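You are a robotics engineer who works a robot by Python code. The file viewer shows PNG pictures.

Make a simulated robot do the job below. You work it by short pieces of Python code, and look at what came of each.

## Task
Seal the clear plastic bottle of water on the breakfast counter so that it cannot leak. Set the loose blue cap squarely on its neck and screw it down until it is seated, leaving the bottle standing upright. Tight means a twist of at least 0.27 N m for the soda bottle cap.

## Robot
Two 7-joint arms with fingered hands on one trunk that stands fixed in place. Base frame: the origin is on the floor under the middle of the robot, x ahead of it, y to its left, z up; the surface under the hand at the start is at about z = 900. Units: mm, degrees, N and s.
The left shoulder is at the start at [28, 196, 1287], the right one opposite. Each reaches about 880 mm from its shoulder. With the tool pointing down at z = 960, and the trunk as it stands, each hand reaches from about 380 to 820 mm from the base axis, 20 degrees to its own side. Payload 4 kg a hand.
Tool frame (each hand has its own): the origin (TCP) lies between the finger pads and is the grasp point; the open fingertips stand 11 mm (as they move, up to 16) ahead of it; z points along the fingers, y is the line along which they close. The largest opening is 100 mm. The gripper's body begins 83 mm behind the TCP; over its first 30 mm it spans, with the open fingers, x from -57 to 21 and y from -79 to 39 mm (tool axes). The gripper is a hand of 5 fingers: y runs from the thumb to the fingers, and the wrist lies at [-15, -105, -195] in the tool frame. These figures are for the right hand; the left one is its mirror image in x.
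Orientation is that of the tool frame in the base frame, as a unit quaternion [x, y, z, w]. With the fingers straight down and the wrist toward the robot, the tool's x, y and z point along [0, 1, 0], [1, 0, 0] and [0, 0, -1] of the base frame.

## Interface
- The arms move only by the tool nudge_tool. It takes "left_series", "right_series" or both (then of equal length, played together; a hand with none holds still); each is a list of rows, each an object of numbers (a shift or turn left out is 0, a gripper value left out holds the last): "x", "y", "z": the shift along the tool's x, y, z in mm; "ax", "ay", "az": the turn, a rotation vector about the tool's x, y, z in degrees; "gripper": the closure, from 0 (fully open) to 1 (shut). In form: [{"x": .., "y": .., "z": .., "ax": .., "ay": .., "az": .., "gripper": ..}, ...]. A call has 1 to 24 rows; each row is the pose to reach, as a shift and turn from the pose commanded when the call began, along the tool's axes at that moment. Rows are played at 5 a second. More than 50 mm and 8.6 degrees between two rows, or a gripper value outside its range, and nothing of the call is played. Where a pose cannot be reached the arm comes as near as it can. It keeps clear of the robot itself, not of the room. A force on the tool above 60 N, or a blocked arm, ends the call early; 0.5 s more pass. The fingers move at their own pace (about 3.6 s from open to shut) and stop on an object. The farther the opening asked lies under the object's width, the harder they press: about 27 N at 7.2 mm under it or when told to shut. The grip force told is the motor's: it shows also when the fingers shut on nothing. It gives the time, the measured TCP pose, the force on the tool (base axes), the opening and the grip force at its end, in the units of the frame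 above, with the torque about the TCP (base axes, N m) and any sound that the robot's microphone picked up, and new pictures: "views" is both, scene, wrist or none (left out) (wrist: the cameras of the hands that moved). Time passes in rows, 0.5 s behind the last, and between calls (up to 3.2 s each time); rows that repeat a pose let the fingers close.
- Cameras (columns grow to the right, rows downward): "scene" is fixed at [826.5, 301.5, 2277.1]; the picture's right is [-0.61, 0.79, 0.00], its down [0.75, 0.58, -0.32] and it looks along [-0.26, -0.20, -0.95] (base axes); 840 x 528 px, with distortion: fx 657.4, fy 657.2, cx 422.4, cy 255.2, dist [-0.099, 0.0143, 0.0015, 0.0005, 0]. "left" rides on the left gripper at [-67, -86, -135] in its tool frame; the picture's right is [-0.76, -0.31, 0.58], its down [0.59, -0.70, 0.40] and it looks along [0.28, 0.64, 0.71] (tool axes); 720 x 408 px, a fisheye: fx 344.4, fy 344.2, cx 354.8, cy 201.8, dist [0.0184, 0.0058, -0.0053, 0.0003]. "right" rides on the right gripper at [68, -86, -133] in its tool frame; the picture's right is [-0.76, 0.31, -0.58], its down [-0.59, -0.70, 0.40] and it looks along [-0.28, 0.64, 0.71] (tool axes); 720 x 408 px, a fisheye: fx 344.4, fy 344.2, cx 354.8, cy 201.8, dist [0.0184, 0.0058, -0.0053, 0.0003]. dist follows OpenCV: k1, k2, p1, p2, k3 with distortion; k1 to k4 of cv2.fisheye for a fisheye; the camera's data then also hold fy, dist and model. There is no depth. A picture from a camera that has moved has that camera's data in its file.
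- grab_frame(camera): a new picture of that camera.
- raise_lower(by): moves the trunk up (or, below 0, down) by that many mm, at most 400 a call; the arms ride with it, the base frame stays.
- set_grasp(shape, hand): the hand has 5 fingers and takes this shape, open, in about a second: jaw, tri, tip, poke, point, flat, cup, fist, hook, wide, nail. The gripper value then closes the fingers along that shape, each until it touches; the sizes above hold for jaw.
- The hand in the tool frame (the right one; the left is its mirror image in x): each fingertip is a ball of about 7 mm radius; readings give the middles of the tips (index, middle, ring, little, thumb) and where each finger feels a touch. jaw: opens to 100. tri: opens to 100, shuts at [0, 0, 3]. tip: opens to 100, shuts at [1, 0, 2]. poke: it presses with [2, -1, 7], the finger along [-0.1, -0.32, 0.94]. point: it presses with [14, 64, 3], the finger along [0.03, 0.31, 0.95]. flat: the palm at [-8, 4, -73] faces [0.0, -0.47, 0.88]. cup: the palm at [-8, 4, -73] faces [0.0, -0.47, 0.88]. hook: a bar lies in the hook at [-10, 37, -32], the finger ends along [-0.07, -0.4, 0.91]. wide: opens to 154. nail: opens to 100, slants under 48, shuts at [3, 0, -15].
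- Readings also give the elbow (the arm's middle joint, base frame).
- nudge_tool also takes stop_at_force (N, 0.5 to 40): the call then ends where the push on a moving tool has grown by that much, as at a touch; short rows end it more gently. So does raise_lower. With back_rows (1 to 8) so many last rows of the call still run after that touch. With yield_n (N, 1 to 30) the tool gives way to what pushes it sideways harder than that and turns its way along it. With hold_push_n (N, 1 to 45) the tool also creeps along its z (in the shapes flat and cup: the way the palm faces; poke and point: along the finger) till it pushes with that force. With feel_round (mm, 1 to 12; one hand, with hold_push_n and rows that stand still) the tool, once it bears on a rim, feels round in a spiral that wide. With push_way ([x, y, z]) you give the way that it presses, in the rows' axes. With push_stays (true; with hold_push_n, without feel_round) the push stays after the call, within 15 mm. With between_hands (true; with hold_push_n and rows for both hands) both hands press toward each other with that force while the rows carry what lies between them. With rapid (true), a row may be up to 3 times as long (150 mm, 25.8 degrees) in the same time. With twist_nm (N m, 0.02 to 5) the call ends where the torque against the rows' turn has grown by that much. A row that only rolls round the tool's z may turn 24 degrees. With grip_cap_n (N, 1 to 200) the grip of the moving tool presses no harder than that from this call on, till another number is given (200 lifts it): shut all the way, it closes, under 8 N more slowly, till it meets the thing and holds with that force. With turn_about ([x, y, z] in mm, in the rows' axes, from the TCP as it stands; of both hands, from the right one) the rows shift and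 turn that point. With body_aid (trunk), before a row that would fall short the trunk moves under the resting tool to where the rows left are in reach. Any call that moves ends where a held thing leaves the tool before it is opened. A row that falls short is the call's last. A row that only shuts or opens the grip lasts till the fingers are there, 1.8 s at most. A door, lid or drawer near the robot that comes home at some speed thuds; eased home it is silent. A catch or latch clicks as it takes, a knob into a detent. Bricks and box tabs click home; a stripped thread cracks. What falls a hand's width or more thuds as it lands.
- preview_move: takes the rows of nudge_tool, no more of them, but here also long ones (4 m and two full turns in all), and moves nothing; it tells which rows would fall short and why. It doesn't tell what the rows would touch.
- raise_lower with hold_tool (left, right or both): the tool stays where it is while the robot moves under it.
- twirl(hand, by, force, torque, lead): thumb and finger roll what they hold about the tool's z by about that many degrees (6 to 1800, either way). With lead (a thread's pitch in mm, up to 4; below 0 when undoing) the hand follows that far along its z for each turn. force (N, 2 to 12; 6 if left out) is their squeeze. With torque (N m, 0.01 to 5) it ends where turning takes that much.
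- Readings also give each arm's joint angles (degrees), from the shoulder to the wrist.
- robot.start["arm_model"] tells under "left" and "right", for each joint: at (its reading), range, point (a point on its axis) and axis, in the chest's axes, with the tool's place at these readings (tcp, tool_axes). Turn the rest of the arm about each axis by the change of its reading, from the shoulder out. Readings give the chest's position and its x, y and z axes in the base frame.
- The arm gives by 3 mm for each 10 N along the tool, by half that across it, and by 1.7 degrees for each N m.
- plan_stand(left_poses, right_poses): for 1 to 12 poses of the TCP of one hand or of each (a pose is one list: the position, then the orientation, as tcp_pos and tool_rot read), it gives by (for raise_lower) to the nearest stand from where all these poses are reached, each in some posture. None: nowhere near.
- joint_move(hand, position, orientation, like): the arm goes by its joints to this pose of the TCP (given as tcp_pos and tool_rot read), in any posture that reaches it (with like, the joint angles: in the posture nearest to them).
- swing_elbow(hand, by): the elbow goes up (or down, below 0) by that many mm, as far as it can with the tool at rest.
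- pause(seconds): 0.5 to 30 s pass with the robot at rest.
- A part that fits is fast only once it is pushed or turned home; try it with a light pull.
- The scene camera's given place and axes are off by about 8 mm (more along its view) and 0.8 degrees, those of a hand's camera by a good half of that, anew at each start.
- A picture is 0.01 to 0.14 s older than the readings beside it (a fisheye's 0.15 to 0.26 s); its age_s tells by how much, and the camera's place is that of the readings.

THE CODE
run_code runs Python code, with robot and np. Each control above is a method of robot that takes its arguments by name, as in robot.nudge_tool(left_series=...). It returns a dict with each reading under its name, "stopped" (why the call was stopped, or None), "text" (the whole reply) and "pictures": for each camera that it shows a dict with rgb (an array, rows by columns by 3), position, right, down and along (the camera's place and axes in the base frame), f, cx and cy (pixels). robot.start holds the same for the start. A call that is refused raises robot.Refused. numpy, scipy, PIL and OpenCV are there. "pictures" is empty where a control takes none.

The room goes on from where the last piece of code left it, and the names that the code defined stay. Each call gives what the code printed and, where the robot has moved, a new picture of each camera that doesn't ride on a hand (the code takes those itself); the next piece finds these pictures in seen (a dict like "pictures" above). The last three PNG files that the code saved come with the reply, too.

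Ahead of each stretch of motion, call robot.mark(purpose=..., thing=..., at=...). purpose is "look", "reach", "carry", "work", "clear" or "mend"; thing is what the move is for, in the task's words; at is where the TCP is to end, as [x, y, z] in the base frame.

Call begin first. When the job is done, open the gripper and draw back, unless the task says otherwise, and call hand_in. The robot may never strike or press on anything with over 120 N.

Request:
begin()

```text
The code runs in /workdir/runs/start0.
time_s: 0.0
left_tcp_pos: [475.1, 271.0, 1244.8]
left_tool_rot: [0.707, 0.708, 0.0, -0.001]
left_contact_force: [0.7, -0.2, -0.7]
left_wrist_torque: [0.0, -0.02, -0.01]
left_grip_width: 100.0
left_gripper_force: 0.0
left_shape: jaw
left_fingertips: [[-5.3, 55.0, -0.1], [11.5, 56.6, 4.3], [28.0, 58.4, -0.2], [42.9, 53.3, -21.2], [0.3, -57.9, 2.4]]
left_joint angles: [61.3, 49.3, -18.5, 121.6, 60.7, -115.8, 39.5]
left_elbow: [243.6, 450.8, 1195.6]
right_tcp_pos: [494.0, -72.3, 1309.0]
right_tool_rot: [0.707, 0.707, 0.001, 0.001]
right_contact_force: [0.5, 0.0, -0.1]
right_wrist_torque: [-0.01, -0.04, -0.02]
right_grip_width: 99.9
right_gripper_force: 0.1
right_shape: jaw
right_fingertips: [[6.2, 54.9, -0.2], [-10.9, 57.2, 4.2], [-28.4, 56.9, -0.4], [-43.8, 53.9, -20.8], [0.2, -58.6, 3.5]]
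right_joint angles: [109.4, 35.8, -72.6, 110.5, -103.0, 100.6, -108.9]
right_elbow: [305.2, -374.0, 1387.7]
trunk travel left (down, up): [-484.0, 263.0]
chest position: [16.5, 0.5, 1286.9]
chest axes: [[0.9995, 0.0002, -0.0319], [-0.0002, 1.0, -0.0002], [0.0319, 0.0002, 0.9995]]
at 0 s; pictures: scene
```

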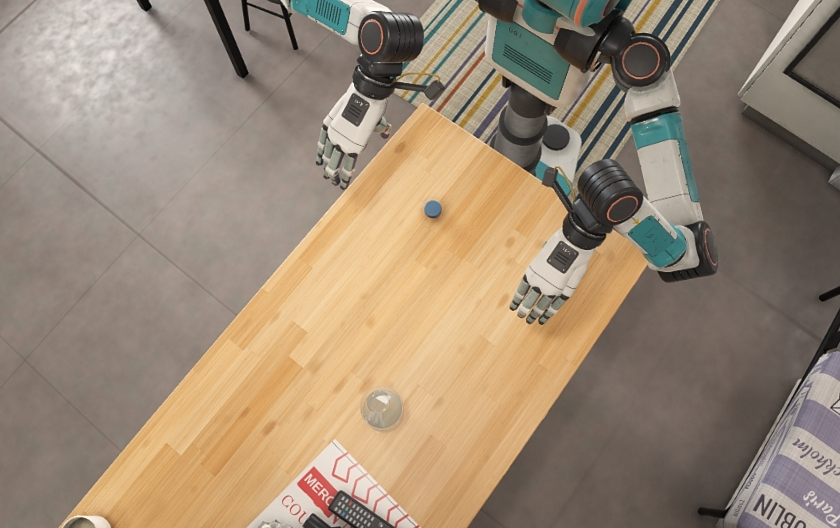

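```python
from PIL import Image
import cv2, json
print(robot.start.keys())
print(robot.start['arm_model'])
P={}
for c in ['scene','left','right']:
    r=robot.grab_frame(camera=c)
    P[c]=r['pictures'][c]
    print(c,{k:v for k,v in P[c].items() if k!='rgb'})
    Image.fromarray(P[c]['rgb']).save(f'{c}0.png')
im=Image.fromarray(P['scene']['rgb'])
a=im.crop((332,360,432,460)).resize((800,800),Image.BICUBIC)
b=im.crop((408,185,458,235)).resize((800,800),Image.BICUBIC)
o=Image.new('RGB',(1600,800));o.paste(a,(0,0));o.paste(b,(800,0));o.save('zoom.png')
```

```text
dict_keys(['stopped', 'text', 'time_s', 'left_tcp_pos', 'left_tool_rot', 'left_contact_force', 'left_wrist_torque', 'left_grip_width', 'left_gripper_force', 'left_shape', 'left_fingertips', 'left_joint angles', 'left_elbow', 'right_tcp_pos', 'right_tool_rot', 'right_contact_force', 'right_wrist_torque', 'right_grip_width', 'right_gripper_force', 'right_shape', 'right_fingertips', 'right_joint angles', 'right_elbow', 'trunk travel left (down, up)', 'chest position', 'chest axes', 'pictures', 'arm_model'])
{'left': {'at': [61.29, 49.29, -18.48, 121.55, 60.69, -115.84, 39.5], 'range': [[-66.0, 170.0], [-23.0, 147.0], [-147.0, 147.0], [2.0, 144.0], [-164.0, 164.0], [-115.0, 115.0], [-172.0, 172.0]], 'point': [[11.3, 125.0, 0.2], [11.3, 196.0, 0.2], [70.4, 274.1, -31.6], [228.5, 449.9, -84.0], [280.6, 408.2, -1.8], [337.3, 284.7, 165.4], [372.1, 284.8, 122.7]], 'axis': [[0.0, -1.0, -0.0002], [0.4745, -0.0001, 0.8803], [-0.5741, -0.7581, 0.3094], [0.4825, -0.6185, -0.6202], [-0.2633, 0.5729, -0.7762], [-0.4923, -0.7717, -0.4027], [-0.6319, -0.0012, 0.775]], 'slides': [False, False, False, False, False, False, False], 'tcp': [449.9, 270.0, -25.4], 'tool_axes': [[-0.0008, 1.0, 0.0009], [0.9993, 0.0008, 0.0383], [0.0383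, 0.001, -0.9993]]}, 'right': {'at': [109.4, 35.8, -72.61, 110.47, -102.95, 100.64, -108.94], 'range': [[-66.0, 170.0], [-23.0, 147.0], [-147.0, 147.0], [2.0, 144.0], [-164.0, 164.0], [-115.0, 115.0], [-172.0, 172.0]], 'point': [[11.3, -125.4, 0.2], [11.3, -196.4, 0.2], [89.9, -256.6, 28.4], [286.1, -373.6, 108.7], [325.6, -287.8, 156.4], [353.7, -87.6, 230.7], [388.6, -87.6, 188.1]], 'axis': [[0.0, -1.0, -0.0002], [0.3385, 0.0001, -0.941], [0.7632, -0.585, 0.2744], [-0.4875, -0.2425, 0.8388], [0.1305, 0.9296, 0.3447], [-0.7321, 0.3248, -0.5988], [0.6331, -0.0004, -0.7741]], 'slides': [False, False, False, False, False, False, False], 'tcp': [466.6, -72.6, 40.1], 'tool_axes': [[0.0005, 1.0, -0.0001], [0.9992, -0.0005, 0.0397], [0.0397, -0.0002, -0.9992]]}}
scene {'position': array([ 826.5,  301.5, 2277.1]), 'right': array([-0.6111,  0.7916,  0.    ]), 'down': array([ 0.7493,  0.5785, -0.3222]), 'along': array([-0.255 , -0.1969, -0.9467]), 'f': 657.4, 'cx': 422.4, 'cy': 255.2, 'fy': 657.2, 'dist': array([-0.099 ,  0.0143,  0.0015,  0.0005,  0.    ]), 'model': 'radial', 'age_s': 0.078}
left {'position': array([ 388.1,  202.8, 1378.4]), 'right': array([-0.3065, -0.7568, -0.5774]), 'down': array([-0.7047,  0.5882, -0.3968]), 'along': array([ 0.6398,  0.2853, -0.7136]), 'f': 344.4, 'cx': 354.8, 'cy': 201.8, 'fy': 344.2, 'dist': array([ 0.0184,  0.0058, -0.0053,  0.0003]), 'model': 'fisheye', 'age_s': 0.217}
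right {'position': array([ 407.4,   -4.7, 1442.2]), 'right': array([ 0.3056, -0.7568,  0.5778]), 'down': array([-0.7033, -0.5885, -0.3988]), 'along': array([ 0.6419, -0.2844, -0.7121]), 'f': 344.4, 'cx': 354.8, 'cy': 201.8, 'fy': 344.2, 'dist': array([ 0.0184,  0.0058, -0.0053,  0.0003]), 'model': 'fisheye', 'age_s': 0.158}
at 0 s; pictures: left0.png, right0.png, zoom.png
```

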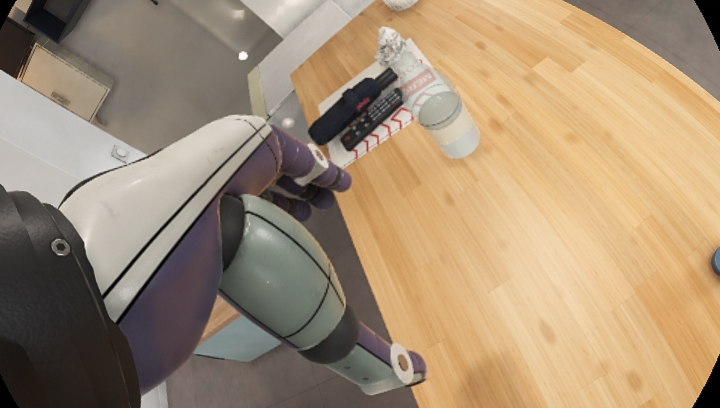

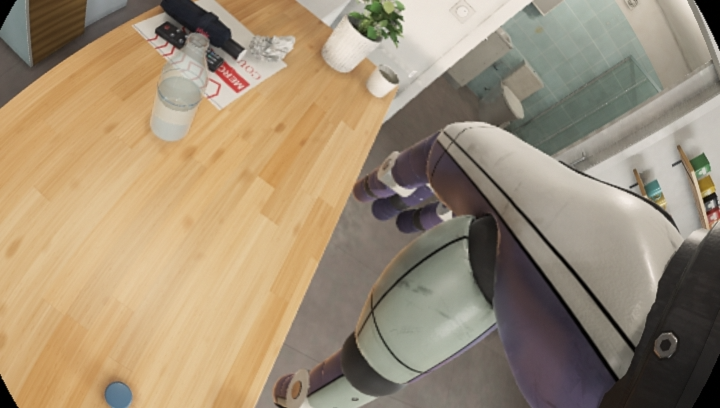

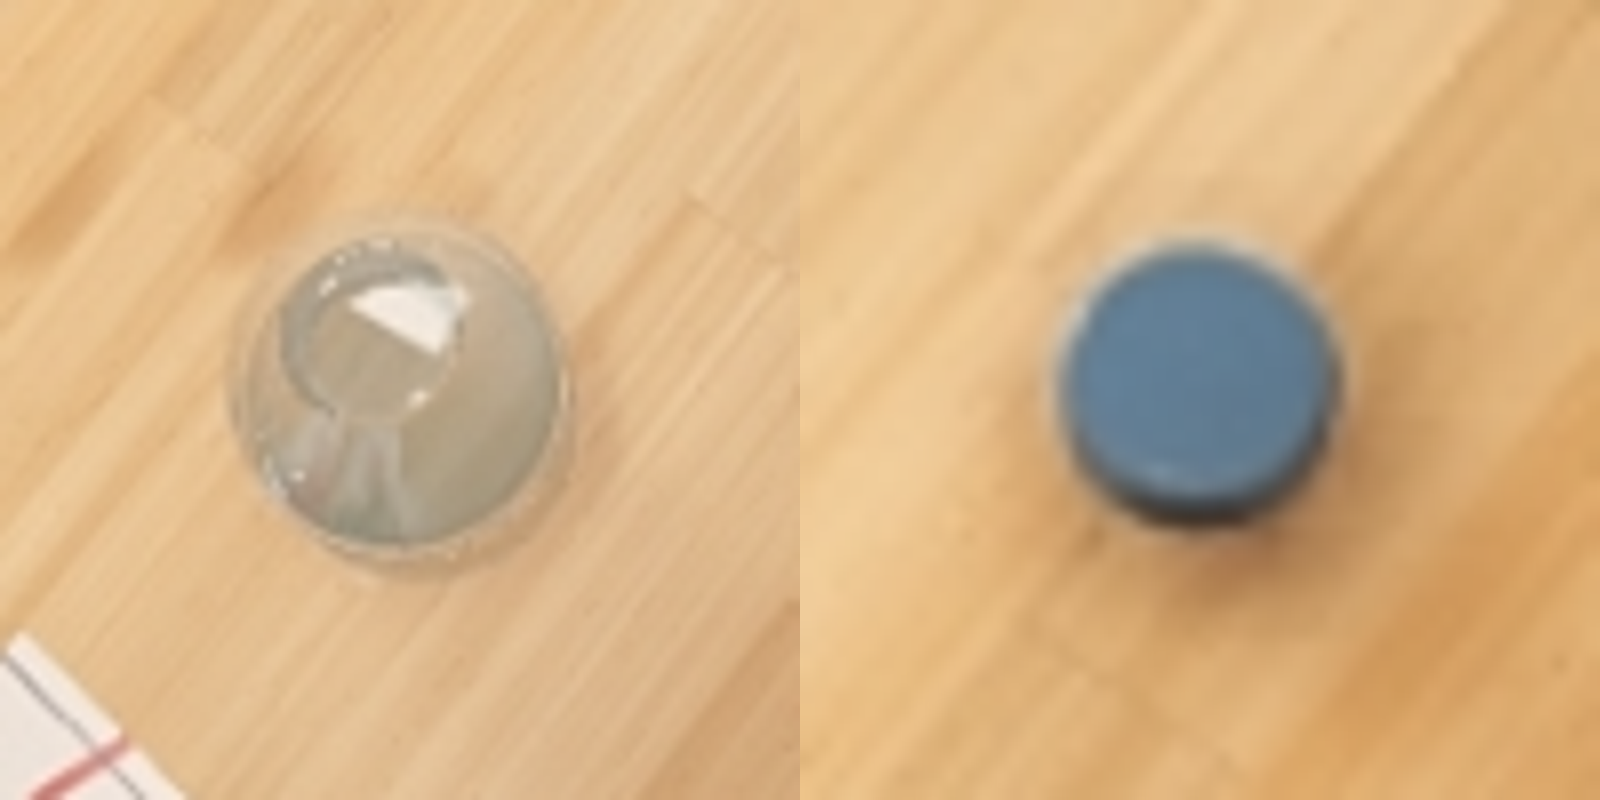

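```python
from scipy.spatial.transform import Rotation as Rot
def Kof(p): return np.array([[p['f'],0,p['cx']],[0,p['fy'],p['cy']],[0,0,1.]])
def Rof(p):
    R=np.array([p['right'],p['down'],p['along']],float).T
    u,s,vt=np.linalg.svd(R); return u@vt
def ray(p,uv):
    a=np.array(uv,float).reshape(1,1,2)
    if p['model']=='fisheye': n=cv2.fisheye.undistortPoints(a,Kof(p),np.array(p['dist'],float))
    else: n=cv2.undistortPoints(a,Kof(p),np.array(p['dist'],float))
    d=Rof(p)@np.array([n[0,0,0],n[0,0,1],1]); return d/np.linalg.norm(d)
def onz(p,uv,z):
    d=ray(p,uv);o=np.array(p['position'],float); return o+d*(z-o[2])/d[2]
def proj(p,X):
    X=np.atleast_2d(np.array(X,float)); c=(X-p['position'])@Rof(p)
    if p['model']=='fisheye': uv,_=cv2.fisheye.projectPoints(c.reshape(-1,1,3),np.zeros(3),np.zeros(3),Kof(p),np.array(p['dist'],float))
    else: uv,_=cv2.projectPoints(c.reshape(-1,1,3),np.zeros(3),np.zeros(3),Kof(p),np.array(p['dist'],float))
    return uv.reshape(-1,2)
def tri(obs):
    A=np.zeros((3,3));b=np.zeros(3)
    for p,uv in obs:
        d=ray(p,uv);M=np.eye(3)-np.outer(d,d);A+=M;b+=M@p['position']
    X=np.linalg.solve(A,b)
    return X,[np.round(np.linalg.norm(np.cross(X-p['position'],ray(p,uv))),1) for p,uv in obs]
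def avg(c,n=6):
    ps=[robot.grab_frame(camera=c)['pictures'][c] for _ in range(n)]
    p=dict(ps[-1]);p['rgb']=np.mean([q['rgb'].astype(float) for q in ps],0).round().astype(np.uint8);return p
def crop(p,box,s):
    return Image.fromarray(p['rgb']).crop(box).resize((int((box[2]-box[0])*s),int((box[3]-box[1])*s)),Image.BICUBIC)
def side(ims,name):
    o=Image.new('RGB',(sum(i.width for i in ims),max(i.height for i in ims)));x=0
    for i in ims:o.paste(i,(x,0));x+=i.width
    o.save(name)
for c in P: P[c]=avg(c)
side([crop(P['left'],(370,30,500,170),6),crop(P['right'],(120,15,250,155),6)],'zoom.png')
side([crop(P['scene'],(352,380,412,440),12),crop(P['right'],(90,360,150,408),12)],'zoom2.png')
print(onz(P['scene'],(432.4,208),915),onz(P['right'],(118,395),915))
print(tri([(P['scene'],(432.4,208)),(P['right'],(118,395))]))
for z in (900,1000,1100,1150):print(z,onz(P['scene'],(382,410),z),onz(P['scene'],(378,402),z))
```

```text
[357.20100495 -32.46708394 915.        ] [348.50917791 -14.38092062 915.        ]
(array([357.49125447, -20.77426934, 935.6362481 ]), [np.float64(9.5), np.float64(9.5)])
900 [772.79898478 154.90699077 900.        ] [765.13074071 138.18875389 900.        ]
1000 [ 776.69855745  165.55204263 1000.        ] [ 769.58715341  150.0478234  1000.        ]
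1100 [ 780.59813011  176.1970945  1100.        ] [ 774.04356611  161.9068929  1100.        ]
1150 [ 782.54791645  181.51962043 1150.        ] [ 776.27177246  167.83642765 1150.        ]
at 0 s; pictures: zoom.png, zoom2.png
```

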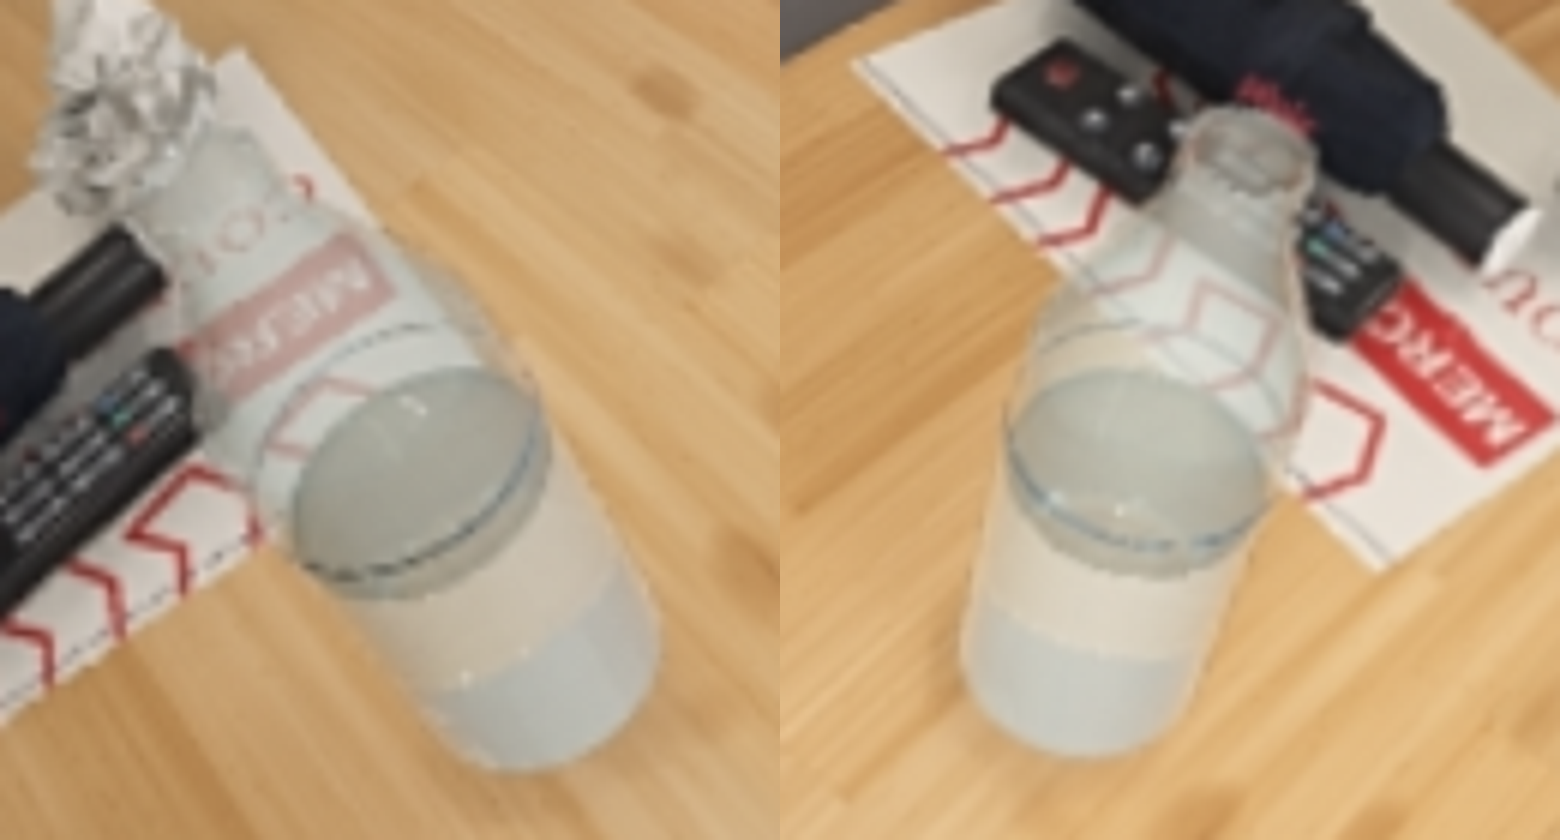

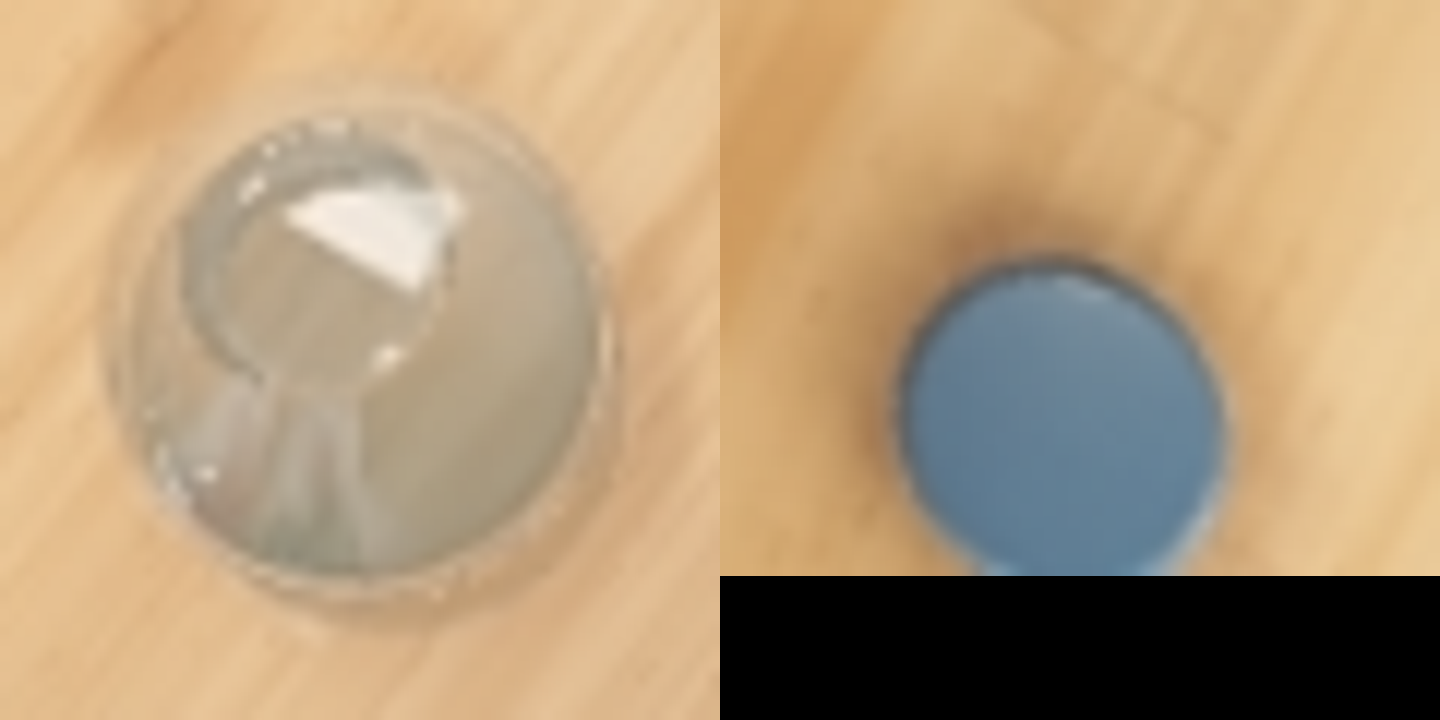

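```python
print('neck',tri([(P['left'],(402.8,57)),(P['right'],(198.3,39.2))]),tri([(P['left'],(402.8,57)),(P['right'],(198.3,39.2)),(P['scene'],(377.7,401.2))]))
print('water',tri([(P['left'],(370+418/6-.5,30+485/6-.5)),(P['right'],(120+(1137-780)/6-.5,15+474/6-.5))]))
def ortho(p,z=900,x0=150,x1=1150,y0=-300,y1=550,s=1.0):
    xs=np.arange(x1,x0,-1/s);ys=np.arange(y1,y0,-1/s)
    X,Y=np.meshgrid(xs,ys,indexing='ij')
    pts=np.stack([X.ravel(),Y.ravel(),np.full(X.size,z)],1)
    uv=proj(p,pts).reshape(X.shape+(2,)).astype(np.float32)
    return cv2.remap(p['rgb'],uv[...,0],uv[...,1],cv2.INTER_CUBIC)
side([Image.fromarray(ortho(P[c],s=0.75)) for c in P],'ortho.png')
```

```text
neck (array([ 746.46643185,  166.3532675 , 1131.89813117]), [np.float64(1.7), np.float64(1.7)]) (array([ 769.20555536,  167.36365529, 1116.04888122]), [np.float64(3.3), np.float64(9.7), np.float64(6.8)])
water (array([ 749.19671667,  167.67718399, 1015.64589922]), [np.float64(3.3), np.float64(3.3)])
at 0 s; pictures: ortho.png
```

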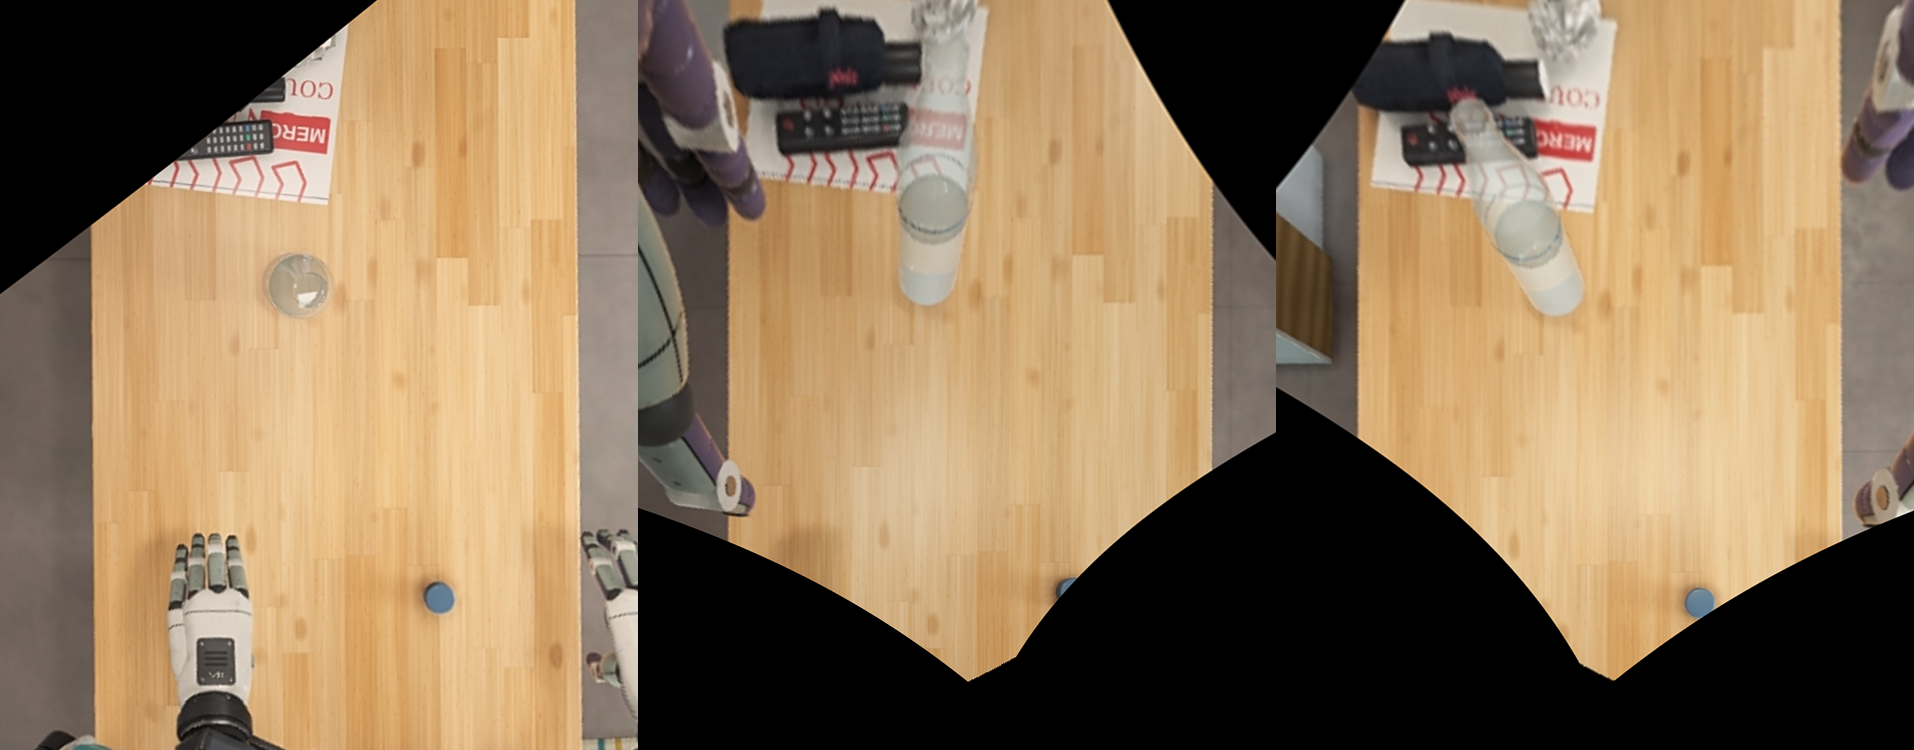

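```python
from scipy.optimize import least_squares
CAL={c:np.zeros(6) for c in ['scene','left','right']}; ZT=900.
def cor(p,c=None,cal=None):
    c=c or p['cam']; v=(cal or CAL)[c]
    R=Rof(p); q=dict(p); q['position']=np.array(p['position'],float)+R@v[:3]
    R2=R@Rot.from_rotvec(np.radians(v[3:])).as_matrix()
    q['right'],q['down'],q['along']=R2.T; return q
for c in P:P[c]['cam']=c
def rays(p,uv):
    a=np.array(uv,float).reshape(-1,1,2)
    if p['model']=='fisheye': n=cv2.fisheye.undistortPoints(a,Kof(p),np.array(p['dist'],float))
    else: n=cv2.undistortPoints(a,Kof(p),np.array(p['dist'],float))
    n=n.reshape(-1,2); d=np.c_[n,np.ones(len(n))]@Rof(p).T; return d/np.linalg.norm(d,axis=1)[:,None]
def onzs(p,uv,z):
    d=rays(p,uv);o=np.array(p['position'],float); return o+d*((z-o[2])/d[:,2])[:,None]
X1,Y1=1150,550
def woodmask(o):
    h=cv2.cvtColor(o,cv2.COLOR_RGB2HSV)
    return ((h[...,0]>10)&(h[...,0]<24)&(h[...,1]>55)&(h[...,2]>140))
def hp(o,s1=1.5):
    g=np.log(o[...,2].astype(np.float32)+o[...,1]+20)
    return cv2.GaussianBlur(g,(0,0),s1)-cv2.GaussianBlur(g,(0,0),8)
def orth2(p):
    q=cor(p);o=ortho(q,ZT)
    xs=np.arange(X1,150,-1.);ys=np.arange(Y1,-300,-1.);X,Y=np.meshgrid(xs,ys,indexing='ij')
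    v=np.stack([X,Y,np.full(X.shape,ZT)],-1)-q['position']
    o[(v@q['along'])/np.linalg.norm(v,axis=-1)<0.45]=0
    return o
def match(pa,pb,S=22,H=24,thr=0.72):
    oa,ob=orth2(pa),orth2(pb)
    k=np.ones((2*H+16,2*H+16),np.uint8)
    ma=cv2.erode(woodmask(oa).astype(np.uint8),k)&cv2.erode(woodmask(ob).astype(np.uint8),k)
    ma[:H+S+1]=0;ma[-H-S-1:]=0;ma[:,:H+S+1]=0;ma[:,-H-S-1:]=0
    ga,gb=hp(oa),hp(ob)
    pts=cv2.goodFeaturesToTrack(ga,120,0.05,20,mask=ma,blockSize=15)
    out=[]
    if pts is None:return None
    for u,v in pts.reshape(-1,2).astype(int):
        r=cv2.matchTemplate(gb[v-H-S:v+H+S+1,u-H-S:u+H+S+1],ga[v-H:v+H+1,u-H:u+H+1],cv2.TM_CCOEFF_NORMED)
        _,m,_,(i,j)=cv2.minMaxLoc(r)
        if m<thr or min(i,j)<1 or max(i,j)>2*S-1:continue
        r2=r.copy();r2[max(0,j-5):j+6,max(0,i-5):i+6]=-1
        if r2.max()>m-0.05:continue
        di=0.5*(r[j,i-1]-r[j,i+1])/(r[j,i-1]-2*m+r[j,i+1]);dj=0.5*(r[j-1,i]-r[j+1,i])/(r[j-1,i]-2*m+r[j+1,i])
        out.append([X1-v,Y1-u,X1-(v+j+dj-S),Y1-(u+i+di-S)])
    if not out:return None
    out=np.array(out);z=np.full(len(out),ZT)
    return (pa,pb,proj(cor(pa),np.c_[out[:,:2],z]),proj(cor(pb),np.c_[out[:,2:],z]))
M=[match(P['scene'],P['left']),match(P['scene'],P['right']),match(P['left'],P['right'])]
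print([len(m[2]) for m in M])
def solve(M,zprior=(900,10),extra=None):
    global CAL,ZT
    def un(x):return {'scene':x[:6],'left':x[6:12],'right':x[12:18]},x[18]
    def f(x):
        cal,z=un(x);r=[]
        for pa,pb,ua,ub in M:
            r.append(((onzs(cor(pa,cal=cal),ua,z)-onzs(cor(pb,cal=cal),ub,z))[:,:2]).ravel()/0.8)
        r=np.concatenate(r); r=np.sign(r)*np.sqrt(2*np.log1p(r*r/2))
        pr=np.r_[x[:6]/[5,5,9,.5,.5,.5],x[6:12]/[3,3,4,.3,.3,.3],x[12:18]/[3,3,4,.3,.3,.3],(z-zprior[0])/zprior[1]]
        return np.r_[r,pr,extra(cal,z) if extra else []]
    s=least_squares(f,np.r_[CAL['scene'],CAL['left'],CAL['right'],ZT],diff_step=None,x_scale=1.0,jac='3-point')
    CAL,ZT=un(s.x)
    sd=np.sqrt(np.diag(np.linalg.inv(s.jac.T@s.jac)))
    print({k:np.round(v,2) for k,v in CAL.items()},ZT,'\nsd',np.round(sd,2))
    for pa,pb,ua,ub in M:
        e=np.linalg.norm(onzs(cor(pa),ua,ZT)-onzs(cor(pb),ub,ZT),axis=1);print(pa['cam'],pb['cam'],len(e),np.round(np.percentile(e,[50,90]),2))
solve(M)
C={c:cor(P[c]) for c in P}
print('neck',tri([(C['left'],(402.8,57)),(C['right'],(198.3,39.2)),(C['scene'],(377.7,401.2))]))
print('cap',tri([(C['scene'],(432.4,208)),(C['right'],(118.4,395.5))]),onz(C['scene'],(432.4,208),ZT+15),onz(C['right'],(118.4,395.5),ZT+15))
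print('water',tri([(C['left'],(370+418/6-.5,30+485/6-.5)),(C['right'],(120+(1137-780)/6-.5,15+474/6-.5))]))
```

```text
[45, 35, 40]
{'scene': array([-0.61,  2.35,  8.51, -0.12,  0.47,  0.34]), 'left': array([-1.17,  4.89, -3.41, -0.22, -0.18,  0.11]), 'right': array([ 4.14, -1.01,  5.02,  0.11,  0.17,  0.11])} 903.1448363767219 
sd [3.56 3.79 7.42 0.16 0.15 0.19 2.15 2.23 2.55 0.12 0.1  0.14 2.21 2.21
 2.5  0.13 0.1  0.15 4.75]
scene left 45 [0.11 0.26]
scene right 35 [0.17 0.27]
left right 40 [0.12 0.26]
neck (array([ 770.68407863,  169.75362169, 1114.08461347]), [np.float64(1.0), np.float64(0.8), np.float64(0.4)])
cap (array([355.35027479, -19.11275928, 914.63045109]), [np.float64(0.1), np.float64(0.1)]) [356.51237335 -18.21806007 918.14483638] [355.79172121 -19.10828806 918.14483638]
water (array([772.52074273, 171.42556662, 991.10224317]), [np.float64(0.3), np.float64(0.3)])
at 0 s; pictures: none, as the robot has not moved
```

```python
from PIL import ImageDraw
def planeview(p,O,U,V,ur,vr,s,grid=10):
    us=np.arange(ur[0],ur[1],1/s);vs=np.arange(vr[1],vr[0],-1/s)
    Vv,Uu=np.meshgrid(vs,us,indexing='ij')
    pts=np.array(O)+Uu.reshape(-1,1)*np.array(U)+Vv.reshape(-1,1)*np.array(V)
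    uv=proj(p,pts).reshape(Uu.shape+(2,)).astype(np.float32)
    im=Image.fromarray(cv2.remap(p['rgb'],uv[...,0],uv[...,1],cv2.INTER_CUBIC));d=ImageDraw.Draw(im,'RGBA')
    for u in np.arange(np.ceil(ur[0]/grid)*grid,ur[1],grid):
        x=(u-ur[0])*s;d.line([x,0,x,im.height],fill=(255,0,0,110 if u==0 else 35));d.text((x+1,0),'%d'%u,fill=(0,0,255))
    for v in np.arange(np.ceil(vr[0]/grid)*grid,vr[1],grid):
        y=(vr[1]-v)*s;d.line([0,y,im.width,y],fill=(255,0,0,110 if v==0 else 35));d.text((0,y),'%d'%v,fill=(0,0,255))
    return im
def sideview(p,xy,ur=(-60,60),vr=(870,1150),s=4):
    d=np.array(xy)-p['position'][:2];d/=np.linalg.norm(d)
    return planeview(p,[xy[0],xy[1],0],[d[1],-d[0],0],[0,0,1],ur,vr,s)
def topview(p,X,r=30,s=8,grid=5):
    return planeview(p,X,[0,-1,0],[1,0,0],(-r,r),(-r,r),s,grid)
B=np.array([771,170.])
side([sideview(C['left'],B),sideview(C['right'],B)],'zoom.png')
side([topview(C['scene'],[355.4,-19.1,915]),topview(C['right'],[355.4,-19.1,915]),topview(C['scene'],[771,170,1114]),topview(C['right'],[771,170,1114])],'zoom2.png')
```

```text
at 0 s; pictures: zoom.png, zoom2.png
```

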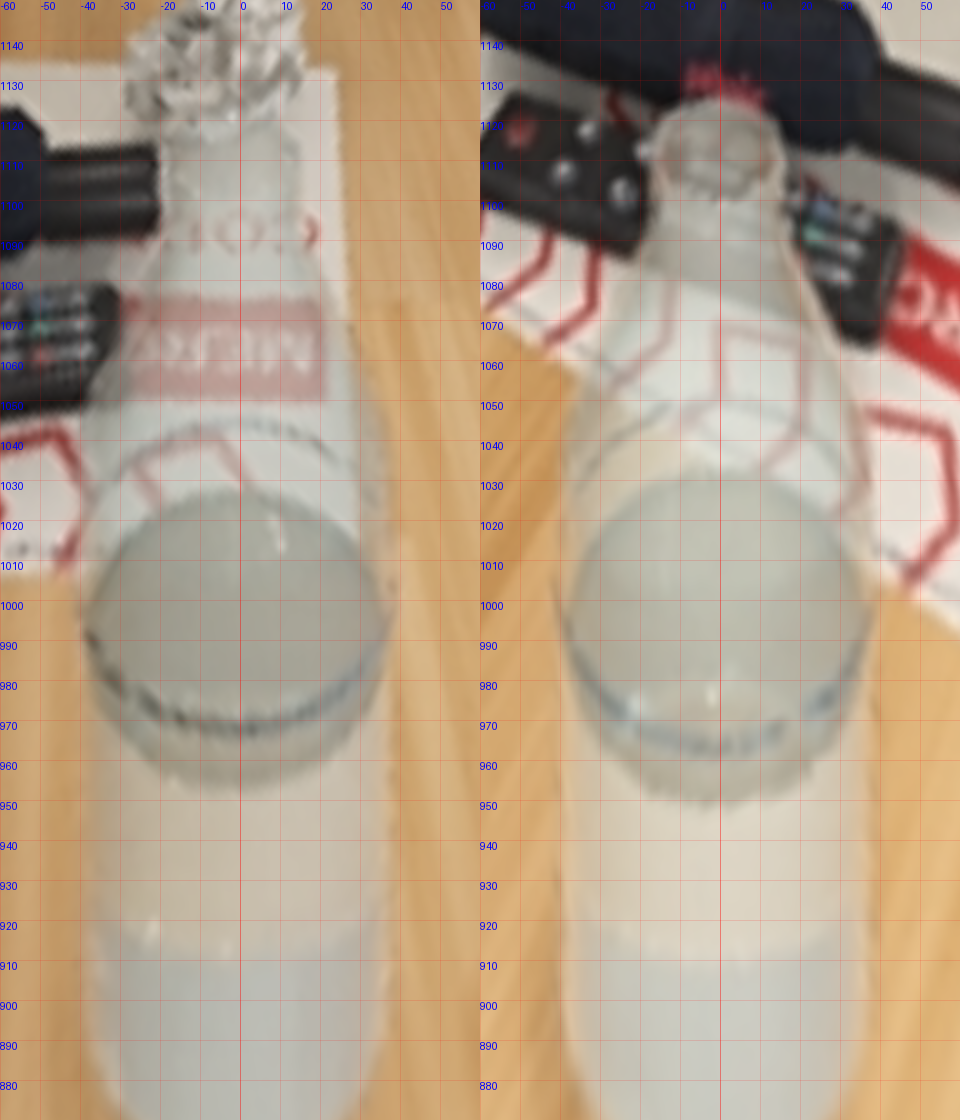

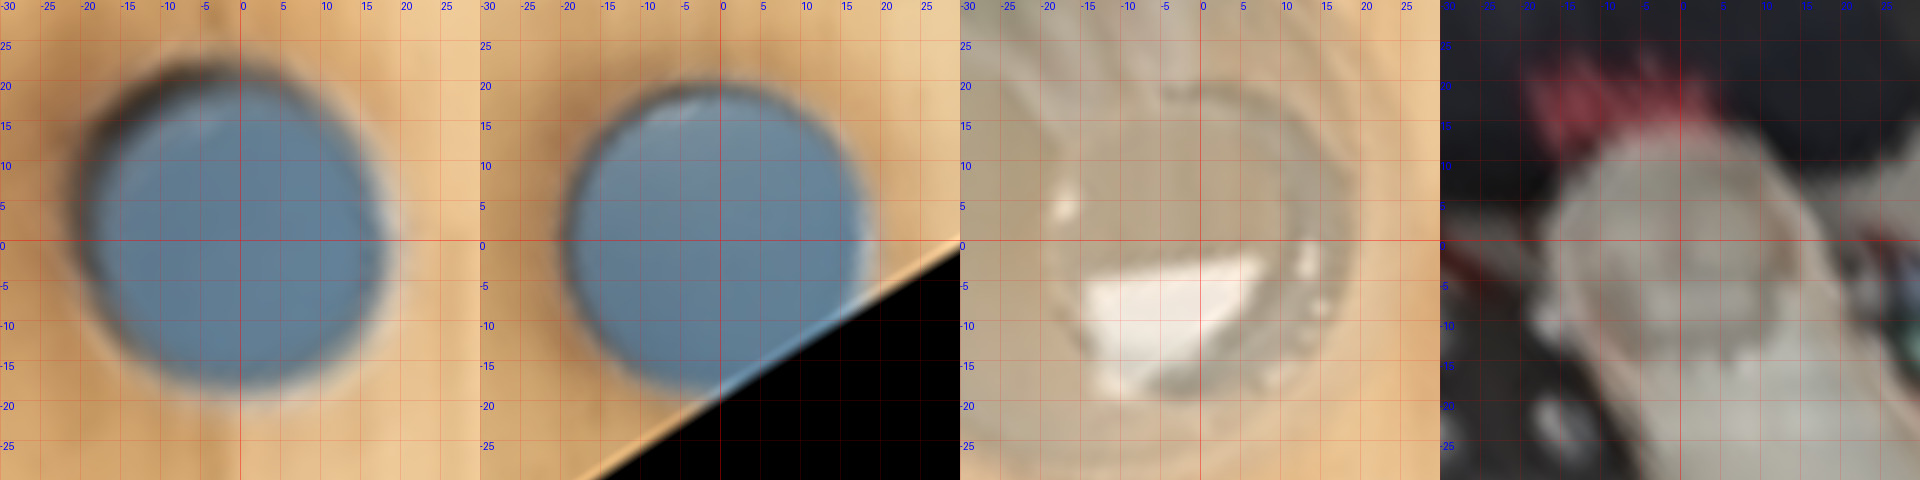

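```python
def Rdown(yaw): return Rot.from_euler('z',yaw,degrees=True)*Rot.from_matrix(np.array([[0,1,0],[1,0,0],[0,0,-1.]]).T)
def Rside(hand,yaw,pitch=0):
    z=np.array([1,0,0.]);x=np.array([0,0,-1.]) if hand=='left' else np.array([0,0,1.])
    return Rot.from_euler('z',yaw,degrees=True)*Rot.from_euler('y',pitch,degrees=True)*Rot.from_matrix(np.array([x,np.cross(z,x),z]).T)
def pose(p,R): return [float(v) for v in list(p)+list(R.as_quat())]
def ps(**k):
    try:
        r=robot.plan_stand(**k); return r['text']
    except robot.Refused as e: return 'REF '+str(e)
for yaw in (-30,0,25,60,90):
    print('R top',yaw,ps(right_poses=[pose([771,170,1120],Rdown(yaw))]))
for yaw in (-90,-60,-30,0,30,60,90):
    print('L top',yaw,ps(left_poses=[pose([771,170,1120],Rdown(yaw))]))
for yaw in (-80,-60,-40,-20):
    print('L side',yaw,ps(left_poses=[pose([771,170,985],Rside('left',yaw))]))
for yaw in (40,55,70):
    print('R side',yaw,ps(right_poses=[pose([771,170,985],Rside('right',yaw))]))
for yaw in (0,45,90,135):
    print('R cap',yaw,ps(right_poses=[pose([355,-19,912],Rdown(yaw))]))
    print('L cap',-yaw,ps(left_poses=[pose([355,-19,912],Rdown(-yaw))]))
```

```text
R top -30 by: None
R top 0 by: None
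R top 25 by: None
R top 60 by: None
R top 90 by: None
L top -90 by: None
L top -60 by: None
L top -30 by: None
L top 0 by: None
L top 30 by: None
L top 60 by: None
L top 90 by: None
L side -80 by: -400.0
L side -60 by: -300.0
L side -40 by: -200.0
L side -20 by: -200.0
R side 40 by: -400.0
R side 55 by: -400.0
R side 70 by: -400.0
R cap 0 by: 0.0
L cap 0 by: 0.0
R cap 45 by: 0.0
L cap -45 by: 0.0
R cap 90 by: 0.0
L cap -90 by: 0.0
R cap 135 by: 0.0
L cap -135 by: 0.0
at 0 s; pictures: scene
```

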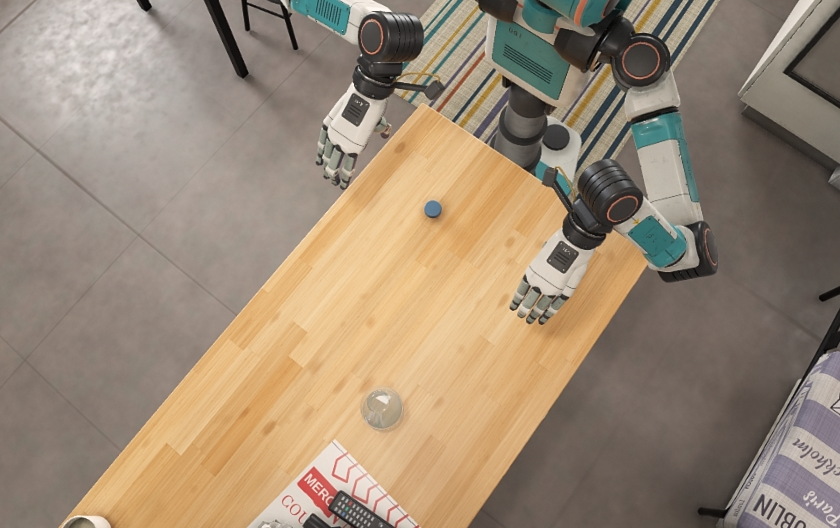

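```python
AM=robot.start['arm_model']; S=robot.start
def chest(r): 
    A=np.array(r['chest axes'],float).T;u,s,vt=np.linalg.svd(A);return np.array(r['chest position'],float),u@vt
def rotm(a,t):
    a=np.array(a)/np.linalg.norm(a);K=np.array([[0,-a[2],a[1]],[a[2],0,-a[0]],[-a[1],a[0],0]]);return np.eye(3)+np.sin(t)*K+(1-np.cos(t))*K@K
def fk(h,q,ch):
    m=AM[h];R=ch[1].copy();t=ch[0].copy();pts=[];axs=[]
    for i in range(7):
        p=np.array(m['point'][i]);a=np.array(m['axis'][i]);pts.append(R@p+t);axs.append(R@a)
        Q=rotm(a,np.radians(q[i]-m['at'][i]));t=t+R@(p-Q@p);R=R@Q
    return R@np.array(m['tcp'])+t,R@np.array(m['tool_axes']).T,np.array(pts),np.array(axs)
ch0=chest(S)
for h in ('left','right'):
    p,R,pts,axs=fk(h,S[h+'_joint angles'],ch0);print(h,p,S[h+'_tcp_pos']);print(np.round(pts));print('in tool',np.round((pts[4:]-p)@R),np.round(axs[6]@R,3))
    print(np.linalg.norm(pts[3]-pts[1]),np.linalg.norm(pts[5]-pts[3]))
```

```text
left [ 465.25127527  270.34480156 1247.19016082] [475.1, 271.0, 1244.8]
[[  28.  126. 1287.]
 [  28.  197. 1287.]
 [  86.  275. 1253.]
 [ 242.  450. 1196.]
 [ 297.  409. 1276.]
 [ 359.  285. 1441.]
 [ 392.  285. 1398.]]
in tool [[ 138. -168.  -30.]
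 [  15. -105. -195.]
 [  15.  -72. -151.]] [ 0.    -0.602 -0.799]
344.573197683015 318.32191171910534
right [ 484.23133398  -71.80949759 1312.24611404] [494.0, -72.3, 1309.0]
[[  28. -125. 1287.]
 [  28. -196. 1287.]
 [ 107. -256. 1312.]
 [ 306. -373. 1386.]
 [ 347. -287. 1433.]
 [ 377.  -87. 1506.]
 [ 411.  -87. 1463.]]
in tool [[-215. -136. -122.]
 [ -15. -105. -195.]
 [ -15.  -72. -151.]] [-0.     0.602  0.799]
344.50998439038983 318.1976696768181
at 0 s; pictures: none, as the robot has not moved
```

```python
for pitch in (0,10,20,30):
    print(pitch,[ps(left_poses=[pose([771+10*np.cos(np.radians(y)),170+10*np.sin(np.radians(y)),1000],Rside('left',y,pitch))]) for y in (-50,-40,-30)])
def wrist_bend(h,p,R,sh):
    R=R.as_matrix();w=np.array(p)+R@np.array([15 if h=='left' else -15,-110,-195.]);ha=R@np.array([0,.602,.799])
    L1,L2=344.5,318.2;d=np.linalg.norm(w-sh)
    if d>650 or d<230:return None
    u=(w-sh)/d;a=(L1**2-L2**2+d*d)/(2*d);rr=np.sqrt(L1**2-a*a)
    out=np.cross(u,[0,0,1.])*(1 if h=='right' else -1);out/=np.linalg.norm(out);up=np.array([0,0,1.])-u[2]*u;up/=np.linalg.norm(up)
    res=[]
    for sw in (-30,0,30):
        e=sh+a*u+rr*(np.cos(np.radians(sw))*out+np.sin(np.radians(sw))*up)
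        res.append(int(np.degrees(np.arccos((w-e)@ha/L2))))
    return int(d),res
for dz in (0,-100,-200):
  for W in ([450,0],[500,0],[520,60],[450,-60]):
    print(dz,W,[(y,wrist_bend('right',W+[1125],Rdown(y),np.array([28,-196,1287+dz]))) for y in (-60,-30,0,60,120,150,180)])
```

```text
0 ['by: -200.0', 'by: -200.0', 'by: -200.0']
10 ['by: -200.0', 'by: -200.0', 'by: -200.0']
20 ['by: -200.0', 'by: -200.0', 'by: -200.0']
30 ['by: -200.0', 'by: -200.0', 'by: -200.0']
0 [450, 0] [(-60, (454, [141, 123, 100])), (-30, (399, [129, 111, 87])), (0, (362, [111, 92, 68])), (60, (392, [80, 56, 31])), (120, (502, [95, 77, 64])), (150, (547, [112, 96, 85])), (180, (573, [127, 113, 102]))]
0 [500, 0] [(-60, (494, [135, 119, 99])), (-30, (440, [122, 106, 84])), (0, (406, [105, 87, 64])), (60, (441, [78, 55, 33])), (120, (551, [97, 82, 71])), (150, (595, [115, 102, 94])), (180, (619, [129, 119, 111]))]
0 [520, 60] [(-60, (546, [130, 117, 100])), (-30, (491, [119, 105, 85])), (0, (452, [103, 87, 66])), (60, (476, [77, 55, 34])), (120, (585, [96, 82, 73])), (150, (632, [113, 105, 99])), (180, None)]
0 [450, -60] [(-60, (420, [142, 122, 98])), (-30, (366, [128, 109, 84])), (0, (336, [109, 88, 64])), (60, (382, [80, 55, 30])), (120, (493, [99, 80, 67])), (150, (534, [115, 99, 87])), (180, (553, [130, 114, 102]))]
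-100 [450, 0] [(-60, (472, [149, 130, 108])), (-30, (419, [137, 117, 93])), (0, (384, [120, 98, 73])), (60, (413, [88, 64, 41])), (120, (519, [101, 85, 74])), (150, (562, [118, 104, 95])), (180, (587, [134, 121, 112]))]
-100 [500, 0] [(-60, (511, [142, 126, 106])), (-30, (458, [130, 112, 90])), (0, (426, [113, 93, 69])), (60, (459, [86, 64, 43])), (120, (566, [104, 90, 81])), (150, (609, [121, 111, 104])), (180, (633, [137, 128, 122]))]
-100 [520, 60] [(-60, (561, [136, 124, 108])), (-30, (507, [126, 111, 91])), (0, (470, [110, 93, 72])), (60, (493, [84, 64, 45])), (120, (599, [102, 91, 83])), (150, (645, [121, 115, 110])), (180, None)]
-100 [450, -60] [(-60, (439, [149, 129, 106])), (-30, (388, [136, 115, 90])), (0, (360, [117, 94, 68])), (60, (403, [88, 63, 41])), (120, (510, [104, 88, 77])), (150, (549, [121, 107, 97])), (180, (568, [136, 123, 112]))]
-200 [450, 0] [(-60, (510, [153, 136, 116])), (-30, (461, [142, 122, 100])), (0, (429, [125, 103, 80])), (60, (455, [95, 72, 53])), (120, (553, [108, 94, 86])), (150, (594, [125, 114, 108])), (180, (617, [141, 132, 125]))]
-200 [500, 0] [(-60, (545, [145, 131, 114])), (-30, (497, [134, 117, 97])), (0, (467, [118, 98, 76])), (60, (497, [93, 72, 55])), (120, (597, [111, 100, 93])), (150, (639, [129, 122, 118])), (180, None)]
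-200 [520, 60] [(-60, (593, [139, 129, 115])), (-30, (542, [129, 116, 98])), (0, (508, [115, 98, 78])), (60, (529, [91, 73, 57])), (120, (629, [110, 102, 97])), (150, None), (180, None)]
-200 [450, -60] [(-60, (479, [154, 135, 114])), (-30, (433, [141, 120, 97])), (0, (407, [123, 100, 75])), (60, (446, [94, 72, 54])), (120, (544, [110, 97, 89])), (150, (581, [127, 116, 109])), (180, (600, [143, 133, 125]))]
at 0 s; pictures: scene
```

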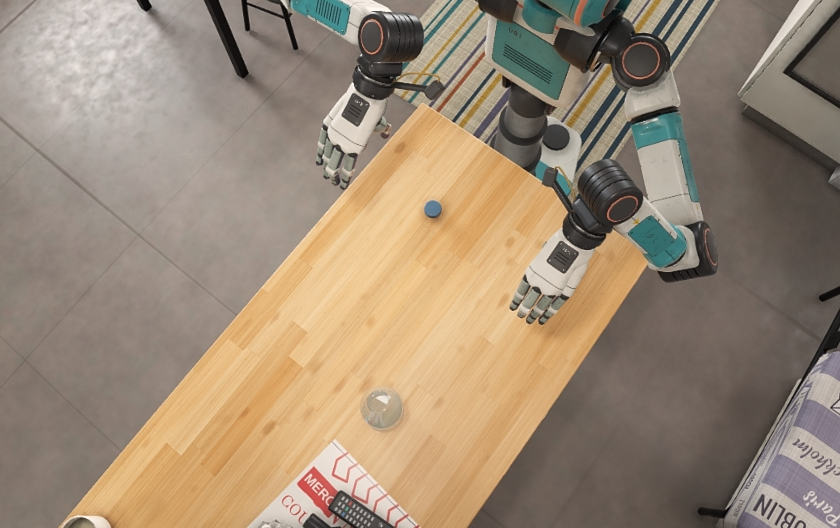

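```python
from scipy.spatial.transform import Slerp
CMD={h:(np.array(S[h+'_tcp_pos'],float),Rot.from_quat(S[h+'_tool_rot'])) for h in ('left','right')}
def row(h,p,R,g=None):
    p0,R0=CMD[h];d=R0.inv().apply(np.array(p,float)-p0);a=(R0.inv()*R).as_rotvec(degrees=True)
    r=dict(x=d[0],y=d[1],z=d[2],ax=a[0],ay=a[1],az=a[2])
    if g is not None:r['gripper']=g
    return {k:float(v) for k,v in r.items()}
def prev(h,poses):
    try: return robot.preview_move(**{h+'_series':[row(h,*q[:2]) for q in poses]})['text']
    except robot.Refused as e: return 'REF '+str(e)
for pitch in (0,15):
  for yaw in (-30,-45):
    R=Rside('left',yaw,pitch);G=np.array([771,170,985.])+R.apply([0,0,15])
    print(pitch,yaw,prev('left',[(G-R.apply([0,0,110]),R),(G,R),([480,0,985],Rside('left',-70,pitch))]))
print(prev('right',[([355,-19,1000],Rdown(60)),([355,-19,915],Rdown(60)),([355,-19,1150],Rdown(90)),([480,0,1125],Rdown(130)),([480,0,1125],Rdown(150)),([480,0,1125],Rdown(60)),([480,0,1125],Rdown(0)),([480,0,1125],Rdown(-30)),([480,0,1125],Rdown(-50))]))
print(prev('right',[([480,0,1325],Rdown(y)) for y in (60,90,110,120,130,140,150,100,60,20,0,-10,-20,-30)]))
```

```text
0 -30 every row is in reach
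left fingertips at the last pose, as now bent (base frame): [[530.0, 18.0, 990.0], [534.0, 15.0, 973.0], [533.0, 19.0, 956.0], [521.0, 37.0, 941.0], [425.0, -23.0, 984.0]]
0 -45 every row is in reach
left fingertips at the last pose, as now bent (base frame): [[530.0, 18.0, 990.0], [534.0, 15.0, 973.0], [533.0, 19.0, 956.0], [521.0, 37.0, 941.0], [425.0, -23.0, 984.0]]
15 -30 every row is in reach
left fingertips at the last pose, as now bent (base frame): [[531.0, 17.0, 990.0], [533.0, 18.0, 972.0], [531.0, 26.0, 957.0], [518.0, 47.0, 948.0], [425.0, -23.0, 983.0]]
15 -45 every row is in reach
left fingertips at the last pose, as now bent (base frame): [[531.0, 17.0, 990.0], [533.0, 18.0, 972.0], [531.0, 26.0, 957.0], [518.0, 47.0, 948.0], [425.0, -23.0, 983.0]]
right hand would fall short: row 3, 4, 5, 6 (row 3: joint 7 at its end (1 is at the shoulder); short by 90.0 mm and 11.0 degrees; another posture of the arm reaches the last pose; with body_aid the robot looks for a place from which the rows are in reach)
right fingertips at the last pose, as now bent (base frame): [[519.0, -39.0, 1124.0], [507.0, -51.0, 1120.0], [494.0, -62.0, 1124.0], [480.0, -68.0, 1145.0], [442.0, 44.0, 1121.0]]
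right hand would fall short: row 2, 3, 4, 5, 6, 7, 8, 9 (row 2: joint 7 at its end (1 is at the shoulder); short by 2.0 mm and 27.0 degrees; another posture of the arm reaches the last pose; with body_aid the robot looks for a place from which the rows are in reach)
right fingertips at the last pose, as now bent (base frame): [[530.0, -22.0, 1324.0], [523.0, -38.0, 1320.0], [514.0, -53.0, 1324.0], [503.0, -64.0, 1345.0], [429.0, 29.0, 1321.0]]
at 0 s; pictures: scene
```

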